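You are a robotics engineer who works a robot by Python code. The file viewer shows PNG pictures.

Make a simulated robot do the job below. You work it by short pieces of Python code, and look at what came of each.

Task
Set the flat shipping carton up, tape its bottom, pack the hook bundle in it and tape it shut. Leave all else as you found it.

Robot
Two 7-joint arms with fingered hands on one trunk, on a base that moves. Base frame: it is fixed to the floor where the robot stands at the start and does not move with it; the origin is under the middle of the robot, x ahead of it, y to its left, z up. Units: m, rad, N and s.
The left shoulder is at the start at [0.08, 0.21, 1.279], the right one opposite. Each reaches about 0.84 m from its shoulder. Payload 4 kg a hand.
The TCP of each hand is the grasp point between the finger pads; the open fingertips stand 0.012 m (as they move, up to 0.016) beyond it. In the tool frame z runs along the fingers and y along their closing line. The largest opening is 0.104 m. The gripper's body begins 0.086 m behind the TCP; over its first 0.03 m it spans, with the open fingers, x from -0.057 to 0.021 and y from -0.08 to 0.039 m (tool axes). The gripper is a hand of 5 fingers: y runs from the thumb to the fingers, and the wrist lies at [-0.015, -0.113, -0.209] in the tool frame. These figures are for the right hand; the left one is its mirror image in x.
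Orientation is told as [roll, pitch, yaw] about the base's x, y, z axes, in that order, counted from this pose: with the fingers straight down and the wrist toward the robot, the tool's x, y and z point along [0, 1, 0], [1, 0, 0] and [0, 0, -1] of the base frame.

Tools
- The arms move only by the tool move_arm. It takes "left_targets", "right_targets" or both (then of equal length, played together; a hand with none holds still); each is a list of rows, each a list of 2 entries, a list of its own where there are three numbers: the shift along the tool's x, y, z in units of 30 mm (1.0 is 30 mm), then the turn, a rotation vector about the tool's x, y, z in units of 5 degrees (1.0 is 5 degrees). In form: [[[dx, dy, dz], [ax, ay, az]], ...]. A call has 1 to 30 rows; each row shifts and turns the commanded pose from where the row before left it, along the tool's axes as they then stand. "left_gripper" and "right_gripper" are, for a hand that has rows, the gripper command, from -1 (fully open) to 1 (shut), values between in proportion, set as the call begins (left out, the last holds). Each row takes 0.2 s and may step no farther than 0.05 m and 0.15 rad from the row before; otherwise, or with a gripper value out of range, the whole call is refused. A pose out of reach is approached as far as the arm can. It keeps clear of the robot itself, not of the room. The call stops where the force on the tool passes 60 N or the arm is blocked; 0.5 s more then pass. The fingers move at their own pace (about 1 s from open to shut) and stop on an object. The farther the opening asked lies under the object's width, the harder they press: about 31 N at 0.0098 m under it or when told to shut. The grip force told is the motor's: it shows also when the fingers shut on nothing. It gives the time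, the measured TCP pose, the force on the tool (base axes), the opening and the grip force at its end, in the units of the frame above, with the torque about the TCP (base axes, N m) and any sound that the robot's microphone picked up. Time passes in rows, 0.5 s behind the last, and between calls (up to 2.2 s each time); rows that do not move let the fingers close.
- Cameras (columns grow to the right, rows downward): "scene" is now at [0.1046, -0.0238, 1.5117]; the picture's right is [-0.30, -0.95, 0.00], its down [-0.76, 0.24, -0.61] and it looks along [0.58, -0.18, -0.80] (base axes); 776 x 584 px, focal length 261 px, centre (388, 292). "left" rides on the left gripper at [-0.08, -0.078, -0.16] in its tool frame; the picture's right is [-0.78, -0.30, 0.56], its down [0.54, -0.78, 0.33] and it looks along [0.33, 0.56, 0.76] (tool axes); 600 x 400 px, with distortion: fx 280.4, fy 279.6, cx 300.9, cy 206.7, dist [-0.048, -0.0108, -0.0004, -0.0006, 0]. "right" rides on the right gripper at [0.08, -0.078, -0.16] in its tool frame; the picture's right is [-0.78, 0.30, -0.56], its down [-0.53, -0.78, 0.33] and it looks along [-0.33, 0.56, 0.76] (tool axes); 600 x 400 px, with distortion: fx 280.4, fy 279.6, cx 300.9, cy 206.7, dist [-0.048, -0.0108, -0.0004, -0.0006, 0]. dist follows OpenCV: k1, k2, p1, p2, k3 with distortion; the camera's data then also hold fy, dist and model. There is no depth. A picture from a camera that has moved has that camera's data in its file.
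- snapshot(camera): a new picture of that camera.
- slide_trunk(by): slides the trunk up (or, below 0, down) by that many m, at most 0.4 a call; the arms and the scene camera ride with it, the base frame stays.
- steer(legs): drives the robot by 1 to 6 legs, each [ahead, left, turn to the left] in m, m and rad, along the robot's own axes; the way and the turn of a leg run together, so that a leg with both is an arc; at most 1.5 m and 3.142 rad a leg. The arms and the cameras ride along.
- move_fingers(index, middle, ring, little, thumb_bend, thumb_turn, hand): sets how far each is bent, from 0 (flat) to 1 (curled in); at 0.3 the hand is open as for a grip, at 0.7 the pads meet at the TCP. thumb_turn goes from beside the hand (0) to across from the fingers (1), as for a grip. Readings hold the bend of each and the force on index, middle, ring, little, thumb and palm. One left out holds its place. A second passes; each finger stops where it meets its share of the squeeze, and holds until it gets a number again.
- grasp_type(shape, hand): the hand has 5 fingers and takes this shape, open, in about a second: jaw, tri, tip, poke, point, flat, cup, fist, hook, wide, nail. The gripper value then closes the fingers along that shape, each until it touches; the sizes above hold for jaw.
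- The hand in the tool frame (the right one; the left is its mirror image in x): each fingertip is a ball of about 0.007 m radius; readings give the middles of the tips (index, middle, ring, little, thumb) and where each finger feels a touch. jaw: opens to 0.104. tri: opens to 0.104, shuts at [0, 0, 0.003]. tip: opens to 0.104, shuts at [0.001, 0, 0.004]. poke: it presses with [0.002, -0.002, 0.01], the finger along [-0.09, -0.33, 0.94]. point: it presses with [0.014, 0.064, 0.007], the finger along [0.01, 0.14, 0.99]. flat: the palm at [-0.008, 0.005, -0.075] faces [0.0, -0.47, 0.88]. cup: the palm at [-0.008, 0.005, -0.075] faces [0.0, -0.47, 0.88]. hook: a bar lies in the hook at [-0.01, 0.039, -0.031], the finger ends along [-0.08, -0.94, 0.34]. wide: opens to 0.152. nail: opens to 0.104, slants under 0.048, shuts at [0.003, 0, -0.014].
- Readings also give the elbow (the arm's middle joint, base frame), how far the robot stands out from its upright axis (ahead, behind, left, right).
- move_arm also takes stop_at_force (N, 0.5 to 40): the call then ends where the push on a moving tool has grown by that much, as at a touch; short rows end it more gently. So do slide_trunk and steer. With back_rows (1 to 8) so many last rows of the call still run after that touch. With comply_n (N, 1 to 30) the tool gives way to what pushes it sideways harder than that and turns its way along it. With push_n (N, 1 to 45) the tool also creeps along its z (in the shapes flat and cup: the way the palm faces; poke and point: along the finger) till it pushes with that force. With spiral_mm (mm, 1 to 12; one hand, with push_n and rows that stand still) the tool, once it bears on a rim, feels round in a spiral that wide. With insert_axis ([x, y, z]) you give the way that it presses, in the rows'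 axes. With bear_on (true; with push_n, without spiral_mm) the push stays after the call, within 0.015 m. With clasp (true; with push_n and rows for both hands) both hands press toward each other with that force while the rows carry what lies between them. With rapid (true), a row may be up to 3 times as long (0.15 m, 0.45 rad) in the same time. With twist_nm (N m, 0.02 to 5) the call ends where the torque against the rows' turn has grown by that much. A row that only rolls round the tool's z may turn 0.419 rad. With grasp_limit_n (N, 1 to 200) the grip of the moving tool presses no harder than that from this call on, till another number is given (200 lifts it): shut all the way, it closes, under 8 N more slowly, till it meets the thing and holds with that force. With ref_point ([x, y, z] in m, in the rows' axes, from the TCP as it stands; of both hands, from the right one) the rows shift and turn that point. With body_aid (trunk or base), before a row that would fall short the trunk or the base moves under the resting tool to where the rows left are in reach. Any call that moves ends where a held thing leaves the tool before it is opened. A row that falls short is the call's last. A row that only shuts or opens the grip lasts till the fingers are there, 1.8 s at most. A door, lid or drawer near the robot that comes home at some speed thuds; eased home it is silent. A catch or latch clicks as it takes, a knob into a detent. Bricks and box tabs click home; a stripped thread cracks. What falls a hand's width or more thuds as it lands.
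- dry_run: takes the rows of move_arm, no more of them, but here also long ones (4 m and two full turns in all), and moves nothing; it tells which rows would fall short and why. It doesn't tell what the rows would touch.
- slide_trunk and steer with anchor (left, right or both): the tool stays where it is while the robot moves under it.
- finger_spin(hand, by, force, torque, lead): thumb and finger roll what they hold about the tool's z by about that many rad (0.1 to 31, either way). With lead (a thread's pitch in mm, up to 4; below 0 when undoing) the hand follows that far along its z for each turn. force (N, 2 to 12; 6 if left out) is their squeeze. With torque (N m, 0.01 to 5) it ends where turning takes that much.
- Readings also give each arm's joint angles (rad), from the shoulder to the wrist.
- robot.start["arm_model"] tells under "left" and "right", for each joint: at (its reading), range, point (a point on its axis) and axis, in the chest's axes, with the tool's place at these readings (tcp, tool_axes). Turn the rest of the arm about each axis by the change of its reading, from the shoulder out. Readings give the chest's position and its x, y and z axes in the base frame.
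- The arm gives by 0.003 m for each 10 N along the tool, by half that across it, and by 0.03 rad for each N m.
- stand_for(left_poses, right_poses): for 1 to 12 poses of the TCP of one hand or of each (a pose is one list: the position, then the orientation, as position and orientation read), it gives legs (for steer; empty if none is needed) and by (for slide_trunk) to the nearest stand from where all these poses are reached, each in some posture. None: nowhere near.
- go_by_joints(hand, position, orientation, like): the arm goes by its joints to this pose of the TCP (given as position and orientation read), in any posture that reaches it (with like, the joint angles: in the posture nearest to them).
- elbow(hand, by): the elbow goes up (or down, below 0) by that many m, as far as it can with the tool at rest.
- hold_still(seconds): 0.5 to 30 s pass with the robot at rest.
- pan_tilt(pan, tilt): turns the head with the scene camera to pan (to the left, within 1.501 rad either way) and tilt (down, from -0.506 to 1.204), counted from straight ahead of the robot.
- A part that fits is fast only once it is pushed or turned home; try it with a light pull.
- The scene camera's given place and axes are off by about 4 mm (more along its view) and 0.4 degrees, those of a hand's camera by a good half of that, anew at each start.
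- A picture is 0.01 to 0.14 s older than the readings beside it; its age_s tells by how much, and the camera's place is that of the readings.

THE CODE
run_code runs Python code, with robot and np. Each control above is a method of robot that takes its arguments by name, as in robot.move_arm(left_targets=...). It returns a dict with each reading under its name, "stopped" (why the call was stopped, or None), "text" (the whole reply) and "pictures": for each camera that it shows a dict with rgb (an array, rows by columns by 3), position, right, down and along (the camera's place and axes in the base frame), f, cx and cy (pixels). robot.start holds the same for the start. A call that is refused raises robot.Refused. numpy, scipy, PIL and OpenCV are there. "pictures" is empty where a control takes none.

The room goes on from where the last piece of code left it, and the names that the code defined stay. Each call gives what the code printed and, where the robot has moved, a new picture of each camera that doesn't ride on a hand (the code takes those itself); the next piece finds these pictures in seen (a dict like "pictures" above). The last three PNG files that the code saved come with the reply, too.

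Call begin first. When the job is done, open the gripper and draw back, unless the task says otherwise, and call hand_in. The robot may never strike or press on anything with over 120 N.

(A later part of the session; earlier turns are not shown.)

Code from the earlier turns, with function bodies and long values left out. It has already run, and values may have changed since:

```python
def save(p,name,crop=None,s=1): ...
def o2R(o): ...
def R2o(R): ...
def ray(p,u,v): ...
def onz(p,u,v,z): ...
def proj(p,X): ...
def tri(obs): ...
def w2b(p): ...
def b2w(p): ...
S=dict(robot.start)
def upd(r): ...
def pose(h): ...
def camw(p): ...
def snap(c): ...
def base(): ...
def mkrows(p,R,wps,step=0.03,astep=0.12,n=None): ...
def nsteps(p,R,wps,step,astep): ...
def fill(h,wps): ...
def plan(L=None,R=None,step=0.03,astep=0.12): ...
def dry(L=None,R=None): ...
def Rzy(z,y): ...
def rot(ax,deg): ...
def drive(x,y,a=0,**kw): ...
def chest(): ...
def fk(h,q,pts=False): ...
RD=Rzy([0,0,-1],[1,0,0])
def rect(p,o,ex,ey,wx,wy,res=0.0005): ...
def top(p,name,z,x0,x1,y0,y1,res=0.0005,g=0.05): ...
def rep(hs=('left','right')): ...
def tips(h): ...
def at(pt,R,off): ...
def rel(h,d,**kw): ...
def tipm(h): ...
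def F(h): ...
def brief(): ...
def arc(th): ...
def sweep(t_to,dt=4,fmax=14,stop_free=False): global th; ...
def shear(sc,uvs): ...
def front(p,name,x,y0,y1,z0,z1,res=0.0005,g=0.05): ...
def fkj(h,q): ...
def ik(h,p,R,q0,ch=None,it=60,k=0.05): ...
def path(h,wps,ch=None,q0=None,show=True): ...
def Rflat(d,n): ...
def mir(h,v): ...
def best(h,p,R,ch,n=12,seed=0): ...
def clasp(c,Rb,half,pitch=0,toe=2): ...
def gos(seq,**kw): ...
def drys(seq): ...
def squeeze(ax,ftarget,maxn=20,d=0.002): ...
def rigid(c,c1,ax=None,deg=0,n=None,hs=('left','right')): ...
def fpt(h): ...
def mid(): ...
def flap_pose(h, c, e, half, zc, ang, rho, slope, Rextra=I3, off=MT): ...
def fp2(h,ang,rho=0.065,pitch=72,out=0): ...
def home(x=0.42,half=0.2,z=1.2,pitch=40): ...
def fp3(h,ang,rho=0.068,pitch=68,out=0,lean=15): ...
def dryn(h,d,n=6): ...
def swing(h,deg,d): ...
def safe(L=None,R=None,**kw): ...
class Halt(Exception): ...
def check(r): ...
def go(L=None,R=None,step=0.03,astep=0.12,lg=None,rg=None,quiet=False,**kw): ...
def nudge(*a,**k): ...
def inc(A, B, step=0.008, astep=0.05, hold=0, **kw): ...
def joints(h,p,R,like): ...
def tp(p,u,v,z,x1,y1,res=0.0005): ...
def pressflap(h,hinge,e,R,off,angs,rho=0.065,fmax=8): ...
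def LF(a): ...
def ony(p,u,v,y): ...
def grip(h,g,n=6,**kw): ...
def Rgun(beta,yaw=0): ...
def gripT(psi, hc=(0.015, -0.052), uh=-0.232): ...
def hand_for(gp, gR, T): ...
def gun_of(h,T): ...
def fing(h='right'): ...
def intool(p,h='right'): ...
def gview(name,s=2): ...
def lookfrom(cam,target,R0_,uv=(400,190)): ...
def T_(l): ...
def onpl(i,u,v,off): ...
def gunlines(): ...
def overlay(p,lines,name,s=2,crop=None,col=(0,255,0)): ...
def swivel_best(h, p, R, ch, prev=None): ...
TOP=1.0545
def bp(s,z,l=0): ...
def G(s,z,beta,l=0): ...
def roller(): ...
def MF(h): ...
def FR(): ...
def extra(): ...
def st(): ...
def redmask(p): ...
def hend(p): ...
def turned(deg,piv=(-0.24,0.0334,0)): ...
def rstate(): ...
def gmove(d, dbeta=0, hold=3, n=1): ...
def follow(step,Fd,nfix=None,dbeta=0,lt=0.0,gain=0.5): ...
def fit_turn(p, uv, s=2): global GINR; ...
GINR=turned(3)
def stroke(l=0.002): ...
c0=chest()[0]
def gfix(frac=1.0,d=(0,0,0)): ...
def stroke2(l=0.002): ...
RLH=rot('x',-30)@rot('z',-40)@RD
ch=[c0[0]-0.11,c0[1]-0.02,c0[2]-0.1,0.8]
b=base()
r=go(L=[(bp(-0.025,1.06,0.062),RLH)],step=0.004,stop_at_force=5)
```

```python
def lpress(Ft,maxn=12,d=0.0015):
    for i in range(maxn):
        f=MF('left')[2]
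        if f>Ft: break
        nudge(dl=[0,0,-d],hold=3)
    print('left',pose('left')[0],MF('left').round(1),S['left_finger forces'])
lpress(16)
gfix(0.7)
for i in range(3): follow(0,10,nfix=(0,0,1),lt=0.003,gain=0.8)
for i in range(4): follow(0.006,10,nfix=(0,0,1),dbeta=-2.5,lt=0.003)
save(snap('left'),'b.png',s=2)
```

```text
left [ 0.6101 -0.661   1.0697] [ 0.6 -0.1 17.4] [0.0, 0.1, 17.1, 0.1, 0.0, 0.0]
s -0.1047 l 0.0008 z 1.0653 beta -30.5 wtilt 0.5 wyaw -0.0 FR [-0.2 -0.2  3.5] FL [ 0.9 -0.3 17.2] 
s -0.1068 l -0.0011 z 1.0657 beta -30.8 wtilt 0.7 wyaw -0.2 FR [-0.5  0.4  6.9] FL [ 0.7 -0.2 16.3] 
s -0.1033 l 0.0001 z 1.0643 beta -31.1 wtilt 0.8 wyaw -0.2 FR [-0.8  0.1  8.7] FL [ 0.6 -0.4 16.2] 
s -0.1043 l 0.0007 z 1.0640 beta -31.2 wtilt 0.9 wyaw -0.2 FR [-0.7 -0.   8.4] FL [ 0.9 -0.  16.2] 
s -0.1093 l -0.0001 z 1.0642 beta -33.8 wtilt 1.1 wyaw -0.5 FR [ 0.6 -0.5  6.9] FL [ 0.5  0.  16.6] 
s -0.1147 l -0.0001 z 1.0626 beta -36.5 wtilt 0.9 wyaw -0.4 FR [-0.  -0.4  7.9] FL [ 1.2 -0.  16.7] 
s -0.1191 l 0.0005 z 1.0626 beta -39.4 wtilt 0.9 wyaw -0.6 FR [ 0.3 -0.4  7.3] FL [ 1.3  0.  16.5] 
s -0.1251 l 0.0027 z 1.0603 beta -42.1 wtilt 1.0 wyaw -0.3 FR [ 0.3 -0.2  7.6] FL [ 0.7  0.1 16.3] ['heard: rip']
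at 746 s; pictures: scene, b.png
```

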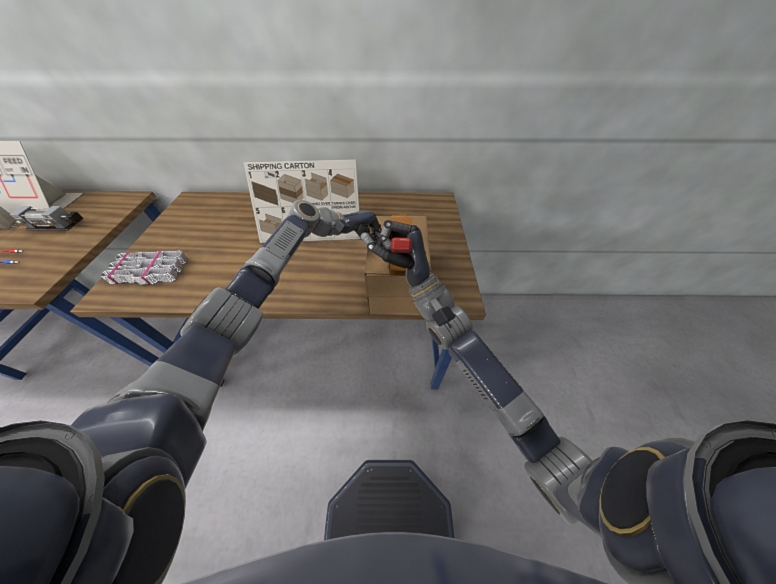

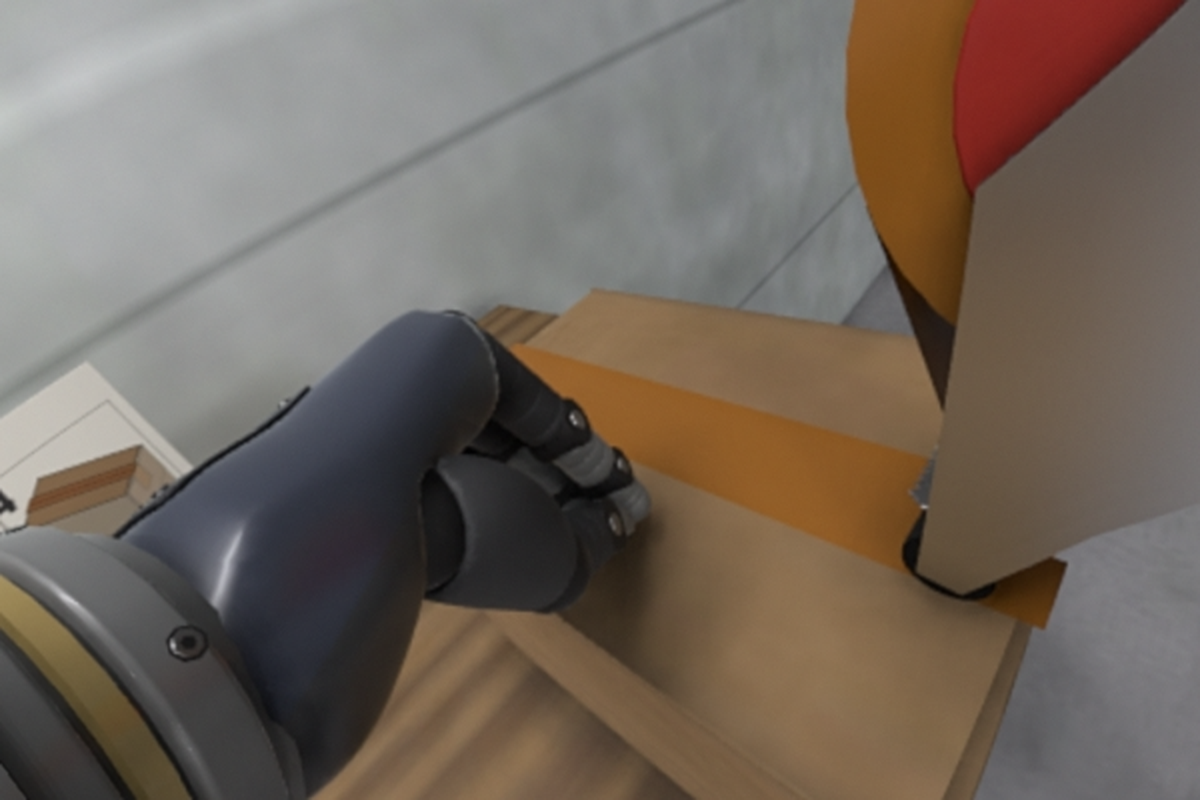

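```python
def boxlines(top_=None,h=0.10):
    t=TOP if top_ is None else top_
    c=[bp(s,t,l) for s,l in((-.137,-.092),(.137,-.092),(.137,.092),(-.137,.092),(-.137,-.092))]
    L=[np.array(c),np.array([bp(-.137,t,0),bp(.137,t,0)])]+[np.array([x,x-[0,0,h]]) for x in c[:4]]+[np.array(c)-[0,0,h]]
    return [np.concatenate([np.linspace(a_,b_,8) for a_,b_ in zip(l[:-1],l[1:])]) for l in L]
def ov(p,name,s=3,crop=None):
    gp,gR=gun_of('right',GINR)
    L=[gp+l@gR.T for l in gunlines()[:5]]+boxlines()
    L=[l for l in L if ((l-np.array(p['position']))@np.array(p['along'])).min()>0.02]
    overlay(p,L,name,s=s,crop=crop)
pl=snap('left');ov(pl,'b.png',s=4,crop=(330,120,600,400))
gp,gR=gun_of('right',GINR);print(proj(pl,gp+gR@[0.002,-0.0013,-0.0285])*2)
```

```text
[[971.4493 599.9217]]
at 746 s; pictures: b.png
```

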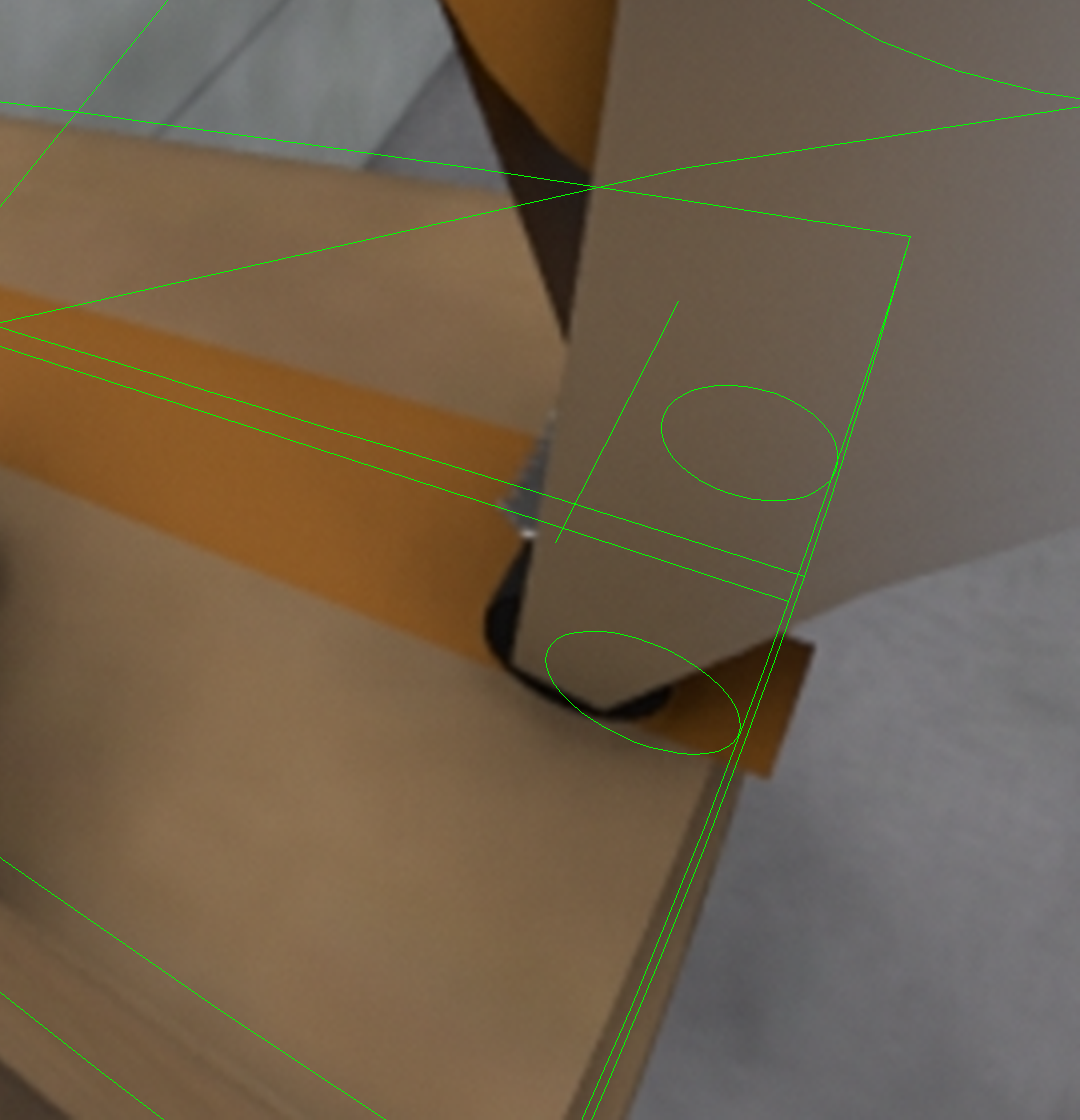

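```python
def fit_end(p,uv):
    global GINR,TURN
    best_=None
    for d in np.arange(-15,15,0.1):
        gp,gR=gun_of('right',turned(d));e=np.linalg.norm(proj(p,gp+gR@[0,0,-0.025])[0]-np.array(uv))
        if best_ is None or e<best_[0]: best_=(e,d)
    TURN=best_[1];GINR=turned(TURN);print('turn',best_,roller())
fit_end(pl,(474,282.5))
for i in range(3): follow(0.005,9,nfix=(0,0,1),dbeta=-2,lt=0.003)
pl=snap('left');ov(pl,'b.png',s=4,crop=(330,120,600,400))
```

```text
turn (np.float64(1.521706474750771), np.float64(4.399999999999931)) s -0.1175 l 0.0028 z 1.0657 beta -44.3 wtilt 1.0 wyaw -0.3
s -0.1237 l 0.0041 z 1.0667 beta -46.0 wtilt 0.7 wyaw -0.5 FR [ 0.4 -0.1  7.2] FL [ 0.7  0.6 16.6] 
s -0.1282 l 0.0031 z 1.0644 beta -47.9 wtilt 0.8 wyaw -0.6 FR [ 0.5 -0.   6.9] FL [ 0.6 -0.4 16.6] 
s -0.1323 l 0.0027 z 1.0637 beta -50.1 wtilt 0.6 wyaw -0.6 FR [-0.8 -0.1  7. ] FL [ 0.9 -0.3 16.6]
at 749 s; pictures: scene, b.png
```

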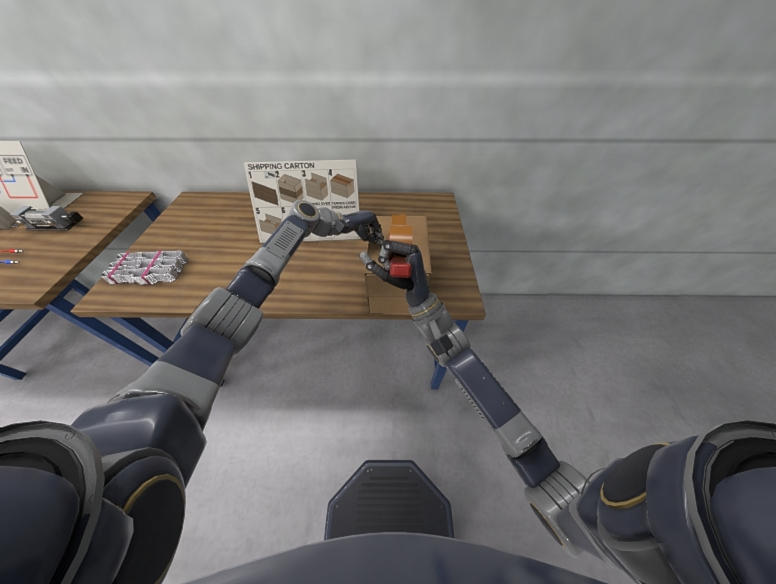

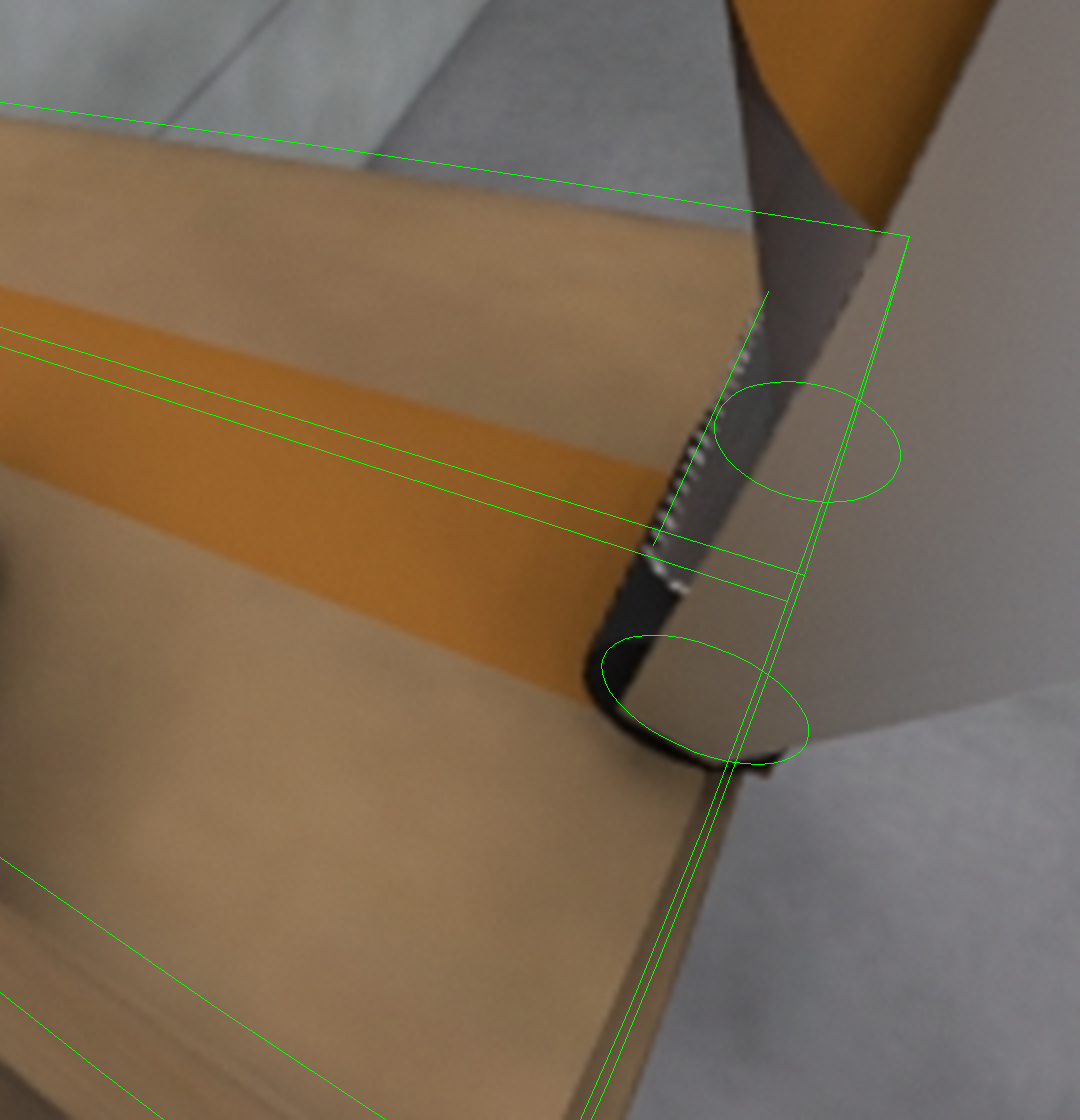

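```python
for i in range(10):
    f=FR();q,b,R=rstate()
    if f[0]<-4.5 and abs(f[2])<2: break
    follow(0.003,7,nfix=None if np.linalg.norm(f)>3 else (-0.7,0,0.7),dbeta=-1.5 if b>-60 else 0,lt=0.003)
rep('right')
pl=snap('left');ov(pl,'b.png',s=4,crop=(330,120,600,400))
```

```text
s -0.1369 l 0.0029 z 1.0627 beta -51.5 wtilt 0.4 wyaw -0.8 FR [ 0.5 -0.1  6.8] FL [ 1.   0.1 16.4] 
s -0.1401 l 0.0028 z 1.0623 beta -52.8 wtilt 0.8 wyaw -0.8 FR [-0.7 -1.1  7. ] FL [ 1.   0.4 16. ] 
s -0.1472 l 0.0070 z 1.0568 beta -52.9 wtilt 0.0 wyaw -0.5 FR [-0.8 -0.2 -0.1] FL [ 0.7 -0.1 16.8] 
s -0.1476 l 0.0047 z 1.0527 beta -54.5 wtilt -0.0 wyaw -0.6 FR [-0.8 -0.1  0. ] FL [ 0.8  0.3 16.8] 
s -0.1490 l 0.0038 z 1.0498 beta -56.4 wtilt -0.0 wyaw -0.6 FR [-0.3 -0.5 -0.4] FL [ 0.5  0.2 17. ] 
s -0.1494 l 0.0018 z 1.0466 beta -57.7 wtilt 0.0 wyaw -0.6 FR [-0.3  0.2  0. ] FL [ 0.7  0.1 17.2] 
s -0.1506 l 0.0043 z 1.0422 beta -59.0 wtilt 0.0 wyaw -0.5 FR [ 0.1 -0.   0. ] FL [ 0.9  0.2 17. ] 
s -0.1516 l 0.0025 z 1.0403 beta -60.7 wtilt -0.1 wyaw -0.6 FR [-0.3 -0.2  0. ] FL [ 0.9  0.3 17.1] 
s -0.1519 l 0.0038 z 1.0362 beta -60.8 wtilt -0.0 wyaw -0.5 FR [ 0.  -0.2 -0. ] FL [ 1.   0.5 16.9] 
s -0.1533 l 0.0055 z 1.0336 beta -60.7 wtilt -0.1 wyaw -0.5 FR [-0.2 -0.2 -0. ] FL [ 0.6  0.1 17. ] 
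right p [ 0.3019 -0.6501  1.2075] y [ 0.44 -0.36  0.83] z [0.21 0.93 0.29] F [ 0.8 -0.2 -3.7] T [0.28 0.43 0.03] w 0.0357 g 56.3 ff [10.5, 9.5, 9.6, 13.3, 20.8, 48.8] q [ 1.4   0.21 -2.02  1.54 -0.03  0.98  1.11] elb [-0.02 -0.98  1.06]
  | left_mean force: [0.58, 0.0, 16.97]
  | left_touch: [-, -, [0.0316, 0.0012, 0.0063], -, -]
  | right_mean force: [-0.31, 0.0, -4.16]
  | right_touch: [[0.0045, -0.0095, -0.051], [-0.0085, -0.0152, -0.0505], [-0.0252, -0.0186, -0.0518], [-0.0331, -0.0178, -0.0524], [-0.0034, -0.0207, -0.056]]
at 759 s; pictures: scene, b.png
```

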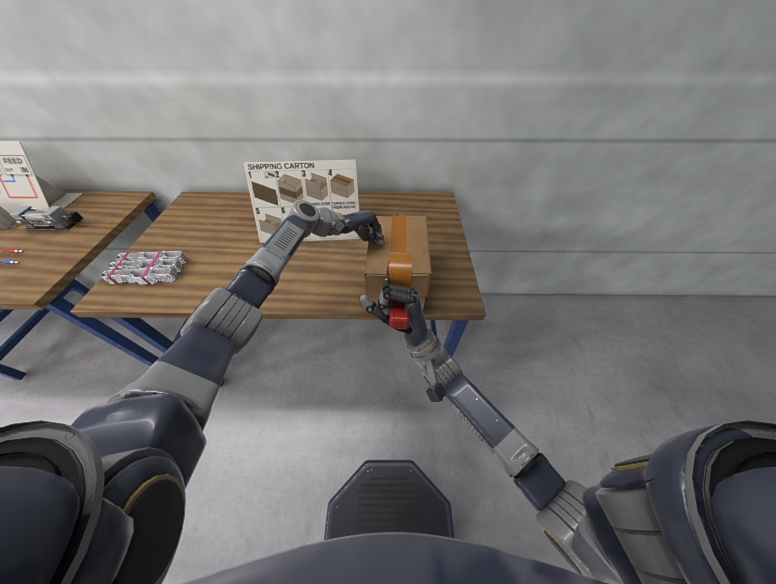

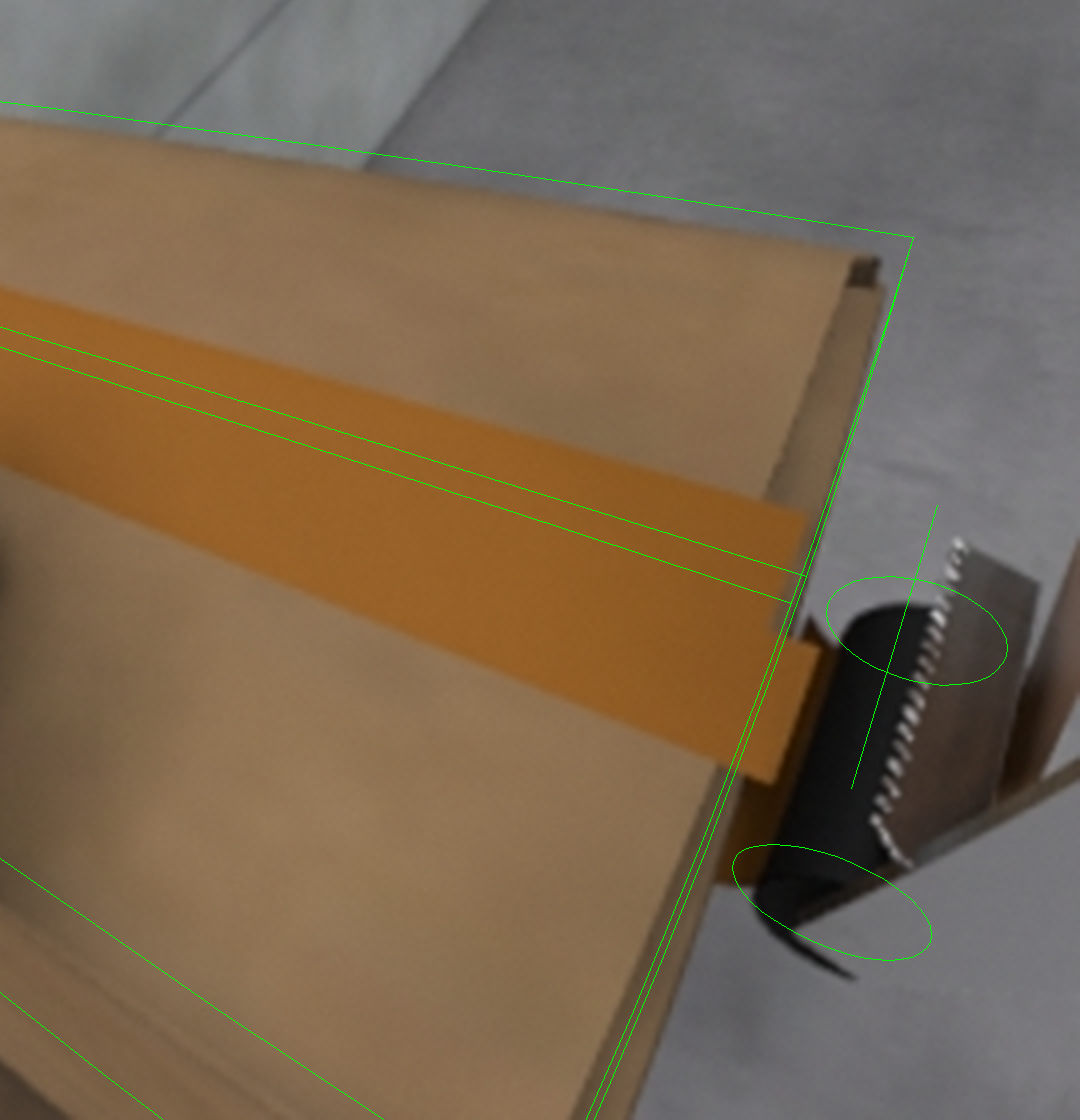

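```python
fit_end(pl,(542.5,352.5))
q,b,R=rstate()
gmove([0,0.003-q[1],1.040-q[2]],n=3);st()
for i in range(14):
    gmove([0.0015,0,0]);st()
    if FR()[0]<-5.5: break
pl=snap('left');ov(pl,'b.png',s=4,crop=(330,120,600,400))
```

```text
turn (np.float64(0.27635261393937), np.float64(2.8999999999999346)) s -0.1572 l 0.0055 z 1.0286 beta -59.2 wtilt -0.1 wyaw -0.5
s -0.1573 l 0.0029 z 1.0400 beta -59.2 wtilt -0.1 wyaw -0.5 FR [ 0.1 -0.1  0.1] FL [ 0.7  0.  17. ] 
s -0.1554 l 0.0019 z 1.0398 beta -59.2 wtilt -0.1 wyaw -0.5 FR [-0.1  0.2  0.4] FL [ 0.9 -0.  16.7] 
s -0.1539 l 0.0012 z 1.0400 beta -59.2 wtilt -0.1 wyaw -0.5 FR [ 0.  -0.3  0. ] FL [ 0.8  0.2 17.1] 
s -0.1529 l 0.0015 z 1.0403 beta -59.2 wtilt -0.1 wyaw -0.5 FR [ 0.3  0.  -0.1] FL [ 0.7  0.2 17.1] 
s -0.1520 l 0.0008 z 1.0407 beta -59.1 wtilt -0.0 wyaw -0.6 FR [-0.2 -0.1  0.1] FL [ 0.9  0.2 16.8] 
s -0.1507 l 0.0020 z 1.0402 beta -58.9 wtilt -0.0 wyaw -0.6 FR [-0.9 -0.1  0.3] FL [ 1.2 -0.3 16.9] 
s -0.1490 l 0.0017 z 1.0389 beta -58.6 wtilt -0.0 wyaw -0.7 FR [-1.8 -0.   0.2] FL [ 1.6 -0.3 16.8] 
s -0.1485 l 0.0016 z 1.0386 beta -58.5 wtilt 0.1 wyaw -0.9 FR [-2.3 -0.6  0.3] FL [ 1.4  0.2 16.9] 
s -0.1480 l 0.0014 z 1.0389 beta -58.5 wtilt 0.1 wyaw -0.9 FR [-3.  -0.   0.3] FL [ 0.8 -0.1 16.3] 
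s -0.1465 l 0.0003 z 1.0377 beta -58.3 wtilt -0.1 wyaw -0.8 FR [-2.9 -0.4  0.3] FL [ 1.2  0.4 16.3] 
s -0.1442 l 0.0003 z 1.0378 beta -58.2 wtilt 0.1 wyaw -0.9 FR [-3.3 -0.2  0.1] FL [ 1.4  0.4 16.2] 
s -0.1433 l 0.0003 z 1.0376 beta -58.2 wtilt 0.1 wyaw -0.9 FR [-3.8 -0.6  0.1] FL [ 1.   0.4 16.6] 
s -0.1413 l 0.0013 z 1.0361 beta -58.1 wtilt 0.1 wyaw -1.0 FR [-4.1 -0.3  0.4] FL [ 1.2  0.2 16.2] ['heard: rip']
s -0.1401 l 0.0015 z 1.0366 beta -58.0 wtilt 0.0 wyaw -1.0 FR [-4.1 -0.6  0.4] FL [ 1.4  0.2 16.3] 
s -0.1397 l 0.0013 z 1.0361 beta -57.9 wtilt -0.1 wyaw -1.0 FR [-4.3 -0.2  0.5] FL [ 1.2  0.1 16.4]
at 773 s; pictures: scene, b.png
```

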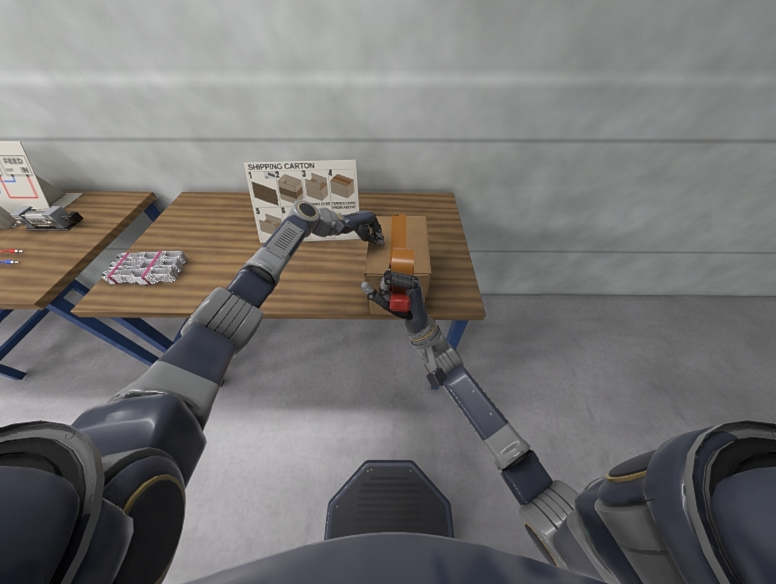

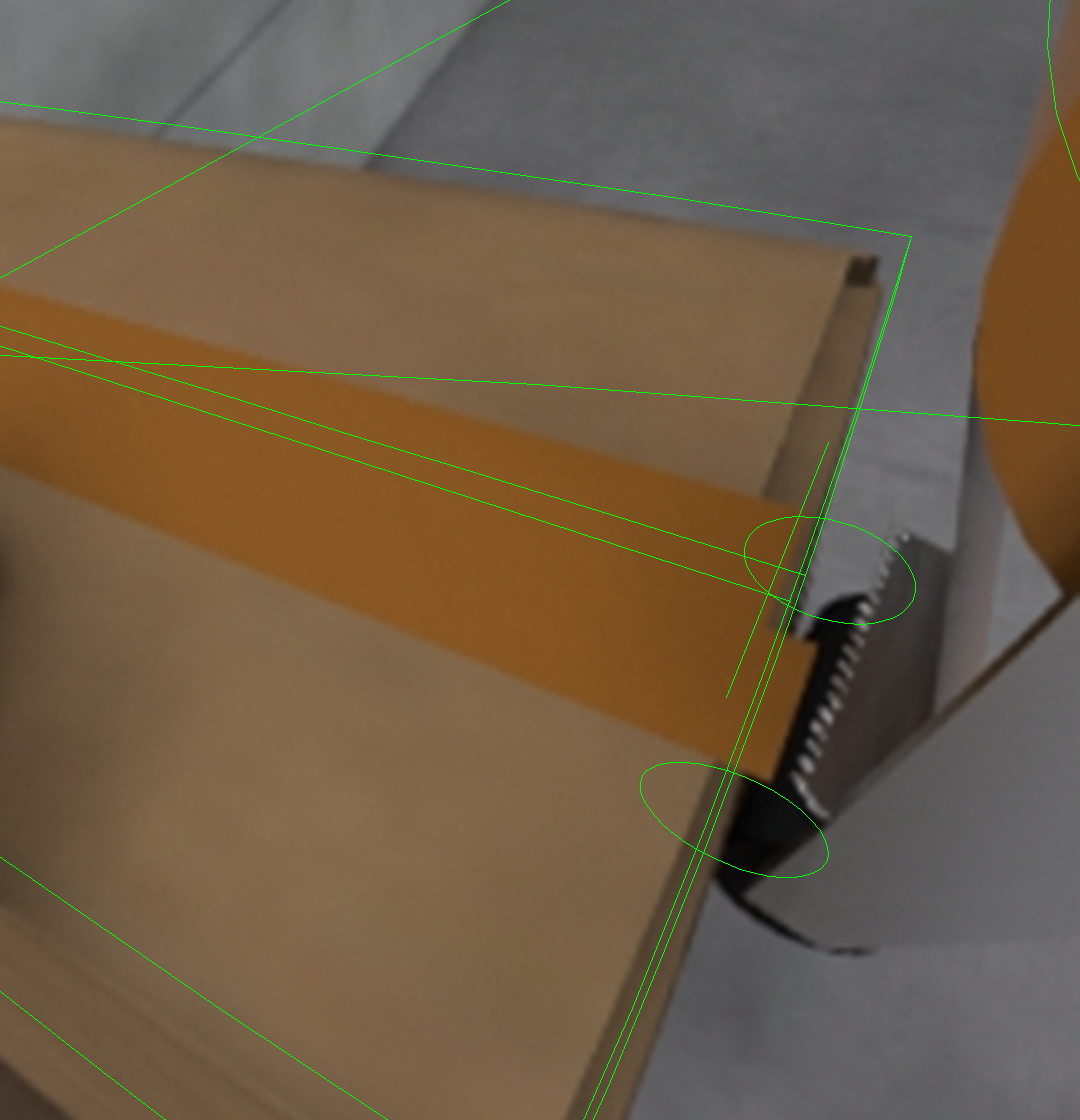

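```python
fit_end(pl,(330+810/4-.5,120+893/4-.5))
for i in range(4): follow(0,6.5,nfix=(-1,0,0),dbeta=-1.5,lt=0.003,gain=0.8)
rep('right')
pl=snap('left');ov(pl,'b.png',s=4,crop=(330,120,600,400))
```

```text
turn (np.float64(3.055128548713491), np.float64(-1.200000000000049)) s -0.1514 l 0.0015 z 1.0232 beta -53.8 wtilt -0.1 wyaw -1.0
s -0.1486 l 0.0023 z 1.0228 beta -55.2 wtilt -0.1 wyaw -1.0 FR [-4.7 -0.2  0.3] FL [ 1.7  0.1 16.2] 
s -0.1477 l 0.0034 z 1.0229 beta -56.5 wtilt -0.1 wyaw -0.6 FR [-5.5 -0.2  0. ] FL [ 1.7  0.2 16.2] 
s -0.1452 l 0.0027 z 1.0250 beta -58.3 wtilt -0.2 wyaw -0.8 FR [-5.8 -0.4  0.2] FL [ 1.6  0.5 16. ] 
s -0.1457 l 0.0031 z 1.0229 beta -59.6 wtilt -0.4 wyaw -1.0 FR [-4.6 -0.1 -0.3] FL [ 1.   0.4 16.6] 
right p [ 0.3106 -0.6522  1.2019] y [ 0.37 -0.37  0.86] z [0.19 0.93 0.31] F [-5.1  0.8 -4.4] T [ 0.22  1.3  -0.29] w 0.035 g 59.7 ff [10.5, 9.9, 10.1, 12.2, 19.9, 57.8] q [ 1.18  0.12 -1.68  1.44 -0.21  1.09  1.21] elb [-0.02 -0.95  1.05]
  | left_mean force: [1.09, 0.13, 16.56]
  | left_touch: [-, -, [0.0314, 0.0004, 0.0064], -, -]
  | right_mean force: [-4.55, 1.36, -4.46]
  | right_touch: [[0.0031, -0.0104, -0.051], [-0.0084, -0.015, -0.0509], [-0.024, -0.02, -0.0531], [-0.0332, -0.0185, -0.0533], [-0.0044, -0.0213, -0.0551]]
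at 777 s; pictures: scene, b.png
```

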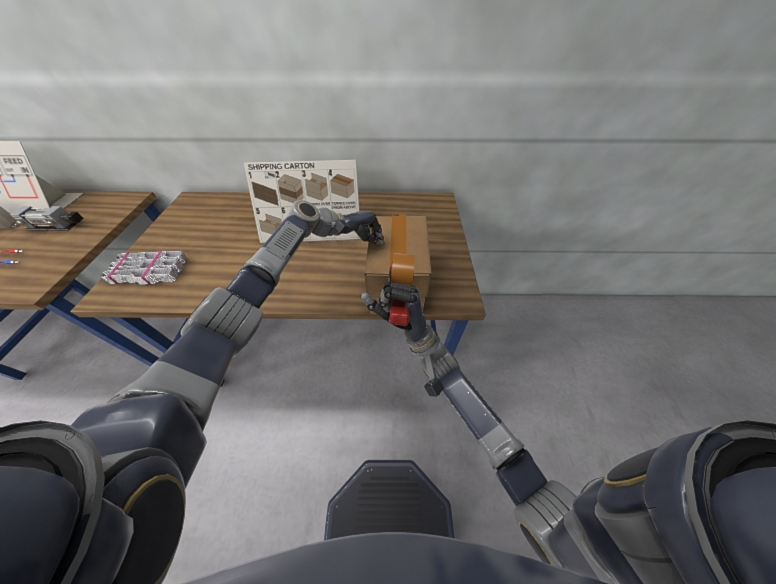

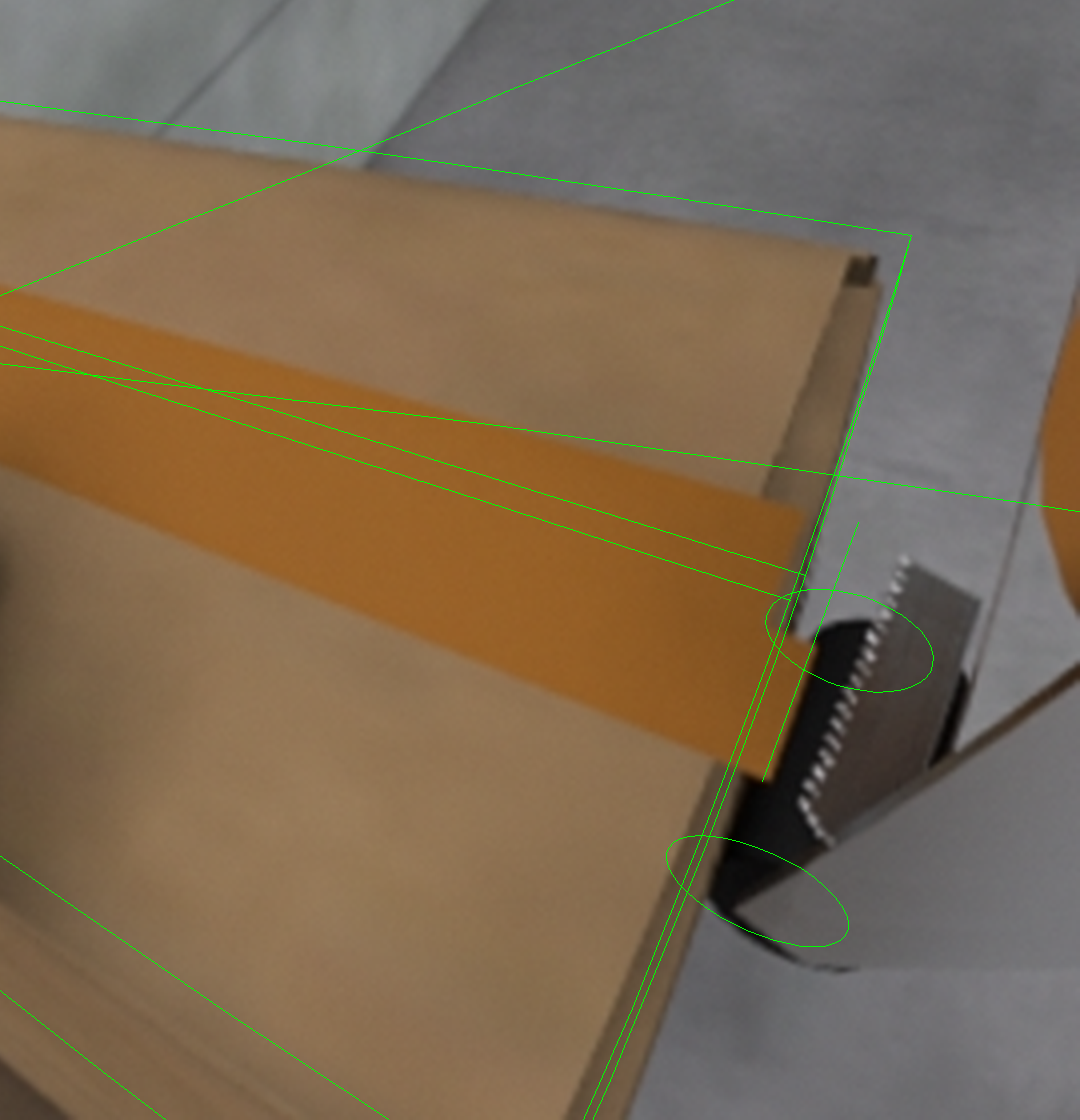

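```python
fit_end(pl,(330+800/4-.5,120+912/4-.5))
for i in range(12):
    q,b,R=rstate()
    if q[2]<0.977: break
    follow(0.005,6.5,nfix=(-1,0,0),lt=0.003,gain=0.8)
rep('right')
pl=snap('left');ov(pl,'b.png',s=4,crop=(330,120,600,400));save(snap('scene'),'a.png',crop=(300,190,500,390),s=5)
```

```text
turn (np.float64(5.701033302636887), np.float64(-3.0000000000000426)) s -0.1505 l 0.0033 z 1.0170 beta -57.8 wtilt -0.4 wyaw -1.0
s -0.1499 l 0.0031 z 1.0120 beta -57.9 wtilt -0.3 wyaw -0.9 FR [-6.2 -0.3  0.7] FL [ 2.   0.6 15.9] ['heard: rip']
s -0.1487 l 0.0050 z 1.0071 beta -57.7 wtilt -0.4 wyaw -1.0 FR [-5.9 -0.6  0.8] FL [ 1.3  0.4 16.6] 
s -0.1484 l 0.0036 z 1.0030 beta -57.8 wtilt -0.5 wyaw -0.9 FR [-6.  -0.2  0.3] FL [ 1.5  0.6 16.4] 
s -0.1480 l 0.0024 z 0.9981 beta -57.9 wtilt -0.4 wyaw -0.9 FR [-5.9 -0.3  0.5] FL [ 1.4  0.2 16.1] 
s -0.1472 l 0.0036 z 0.9930 beta -57.9 wtilt -0.4 wyaw -0.9 FR [-6.  -0.5  0.5] FL [ 1.4 -0.  16.1] 
s -0.1482 l 0.0040 z 0.9874 beta -57.9 wtilt -0.4 wyaw -0.9 FR [-5.7 -0.5  0.4] FL [ 1.2  0.5 16.2] 
s -0.1475 l 0.0032 z 0.9814 beta -57.9 wtilt -0.4 wyaw -0.9 FR [-6.1 -0.6  0.8] FL [ 1.6  0.3 16.1] 
s -0.1481 l 0.0019 z 0.9759 beta -57.7 wtilt -0.4 wyaw -0.9 FR [-6.1  0.3  0.5] FL [ 1.7  0.5 16.1] 
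right p [ 0.3131 -0.6539  1.1611] y [ 0.37 -0.36  0.86] z [0.19 0.93 0.31] F [-7.1 -0.3 -3. ] T [ 0.27  1.49 -0.33] w 0.0351 g 61.1 ff [10.9, 9.9, 10.2, 12.1, 19.8, 60.4] q [ 0.96  0.14 -1.49  1.28 -0.15  1.22  1.14] elb [-0.01 -0.95  1.06]
  | left_mean force: [1.76, 0.07, 16.06]
  | left_touch: [-, -, [0.0308, 0.0008, 0.0076], -, -]
  | right_mean force: [-5.86, 2.11, -3.66]
  | right_touch: [[0.0054, -0.0099, -0.0508], [-0.0079, -0.0144, -0.0508], [-0.0235, -0.02, -0.0533], [-0.0319, -0.0187, -0.0529], [-0.0045, -0.0218, -0.0541]]
at 784 s; pictures: scene, b.png, a.png
```

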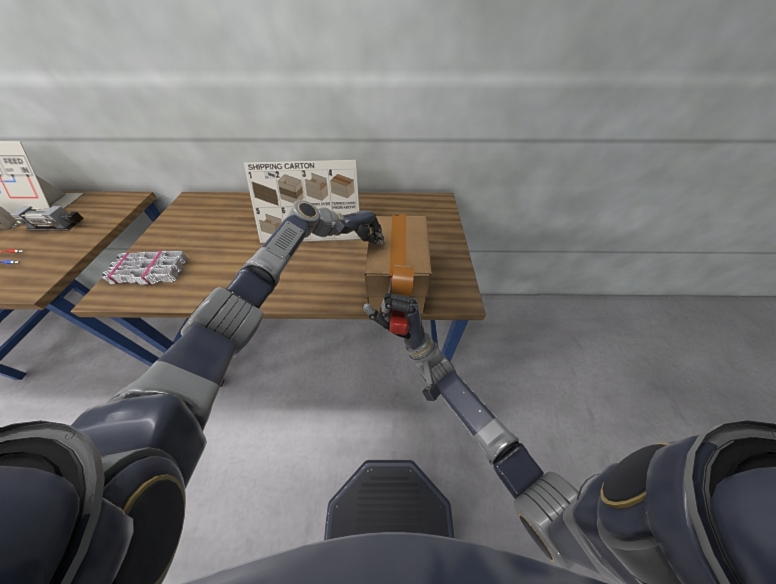

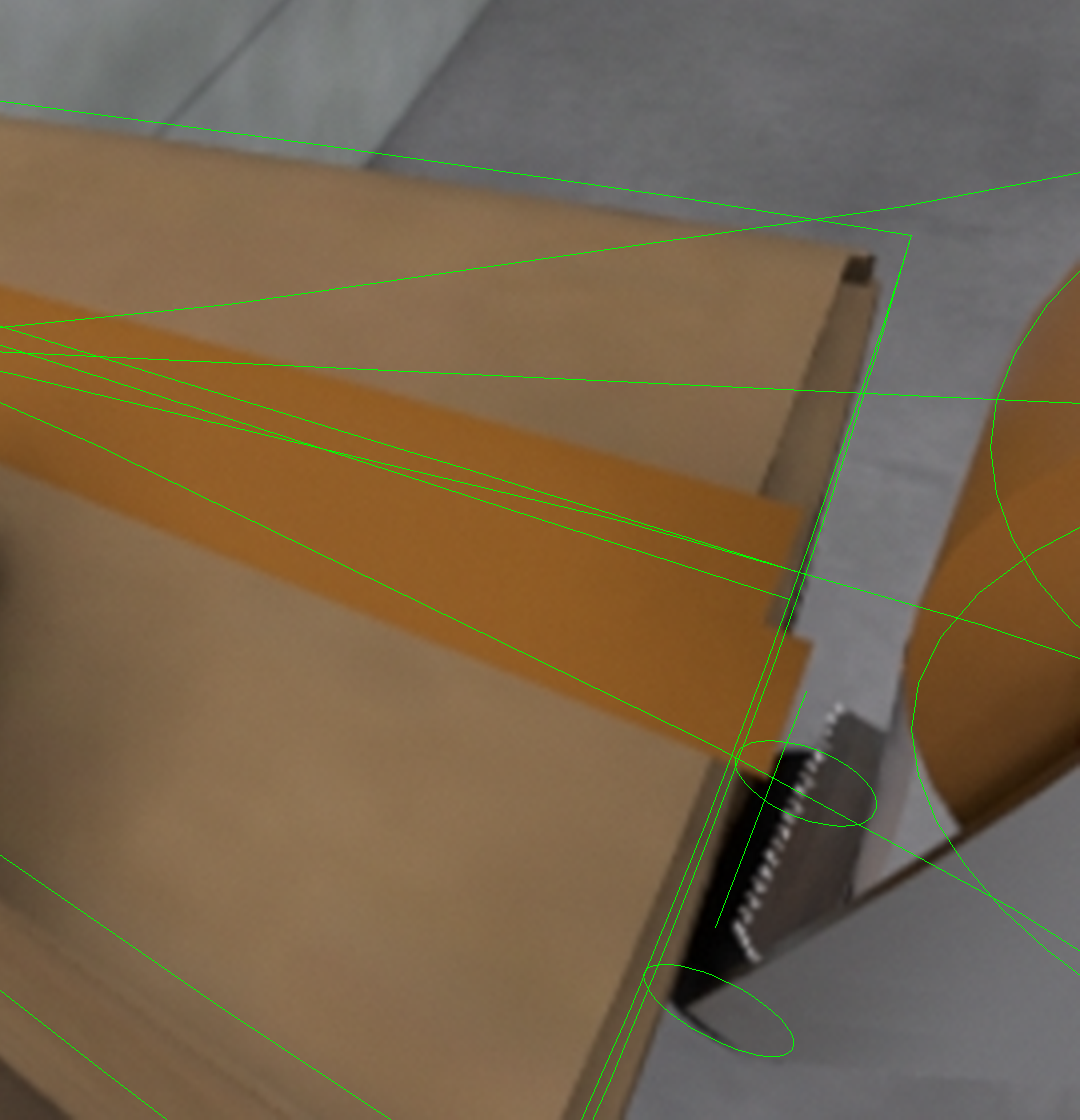

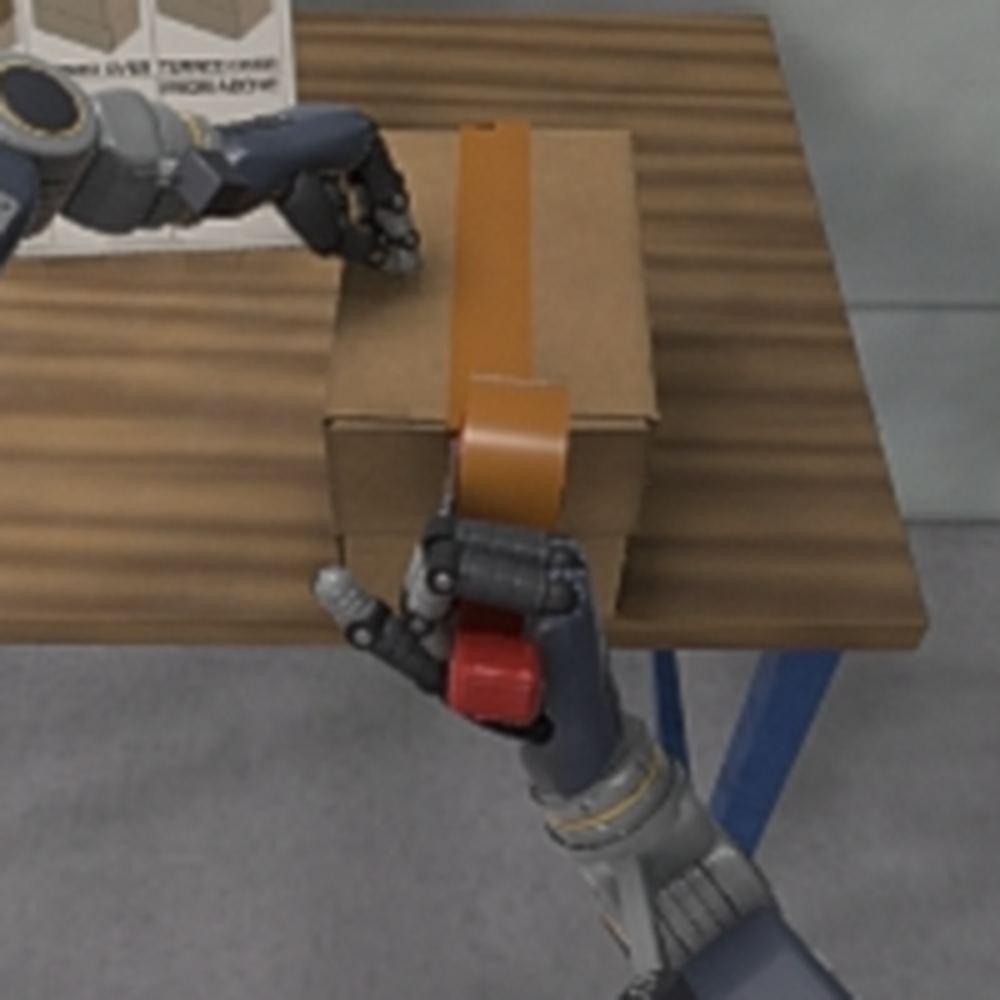

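```python
follow(0.004,6.5,nfix=(-1,0,0),lt=0.003,gain=0.8)
for i in range(9):
    follow(0.0,6,nfix=(-1,0,0),dbeta=2,lt=0.003,gain=0.6)
    print('   T',b2w(S['right_wrist_torque']).round(2))
    if extra(): break
rep('right')
pl=snap('left');ov(pl,'b.png',s=4,crop=(330,120,600,400))
```

```text
s -0.1480 l 0.0033 z 0.9728 beta -57.6 wtilt -0.4 wyaw -1.1 FR [-6.1 -0.3  0.6] FL [ 1.4  0.3 16.3] 
s -0.1471 l 0.0038 z 0.9711 beta -55.8 wtilt -0.4 wyaw -1.1 FR [-5.7 -0.7 -0.1] FL [ 1.5  0.8 16.2] 
   T [ 0.18  1.45 -0.36]
s -0.1454 l 0.0029 z 0.9738 beta -54.0 wtilt -0.2 wyaw -0.9 FR [-4.6 -0.1  0.1] FL [ 1.5  0.4 16.2] 
   T [ 0.28  1.4  -0.25]
s -0.1459 l 0.0027 z 0.9733 beta -51.9 wtilt -0.3 wyaw -1.0 FR [-4.1 -0.4  0. ] FL [ 1.2  0.  16.4] 
   T [ 0.28  1.32 -0.22]
s -0.1439 l 0.0023 z 0.9733 beta -49.7 wtilt 0.1 wyaw -0.9 FR [-4.6  0.  -0. ] FL [ 1.1  0.5 15.9] 
   T [ 0.27  1.4  -0.23]
s -0.1460 l 0.0019 z 0.9749 beta -47.8 wtilt 0.0 wyaw -1.0 FR [-7.6 -0.8 -0.7] FL [ 2.4  1.1 15.8] 
   T [ 0.21  1.4  -0.45]
s -0.1480 l 0.0018 z 0.9766 beta -45.7 wtilt 0.1 wyaw -1.4 FR [-8.  -0.9  1. ] FL [ 2.   1.  15.9] 
   T [ 0.16  1.36 -0.46]
s -0.1482 l -0.0003 z 0.9756 beta -43.9 wtilt 0.5 wyaw -1.2 FR [-8.5 -1.1  2.1] FL [ 2.8  1.3 15.8] 
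   T [ 0.08  1.38 -0.59]
s -0.1509 l 0.0006 z 0.9759 beta -41.9 wtilt 0.5 wyaw -1.4 FR [-9.3 -1.4  3.1] FL [ 3.4  1.2 15.6] 
   T [-0.11  1.35 -0.64]
s -0.1536 l 0.0001 z 0.9772 beta -40.0 wtilt 0.5 wyaw -1.5 FR [-9.  -1.6  3.4] FL [ 3.2  1.2 15.4] 
   T [-0.16  1.3  -0.65]
right p [ 0.3726 -0.6538  1.2052] y [ 0.61 -0.37  0.7 ] z [0.29 0.93 0.24] F [-8.8 -1.9 -0.2] T [-0.16  1.3  -0.65] w 0.0351 g 61.8 ff [11.1, 9.9, 10.1, 11.6, 20.1, 59.9] q [ 0.93  0.18 -1.45  1.51 -0.06  0.73  1.31] elb [-0.   -0.96  1.06]
  | left_mean force: [3.39, 0.35, 15.38]
  | left_touch: [-, -, [0.031, 0.0034, 0.0085], -, -]
  | right_mean force: [-9.19, 1.08, -0.68]
  | right_touch: [[0.0048, -0.0091, -0.0513], [-0.0083, -0.0156, -0.051], [-0.0237, -0.0199, -0.053], [-0.0317, -0.0189, -0.0533], [-0.0043, -0.0217, -0.0538]]
at 795 s; pictures: scene, b.png
```

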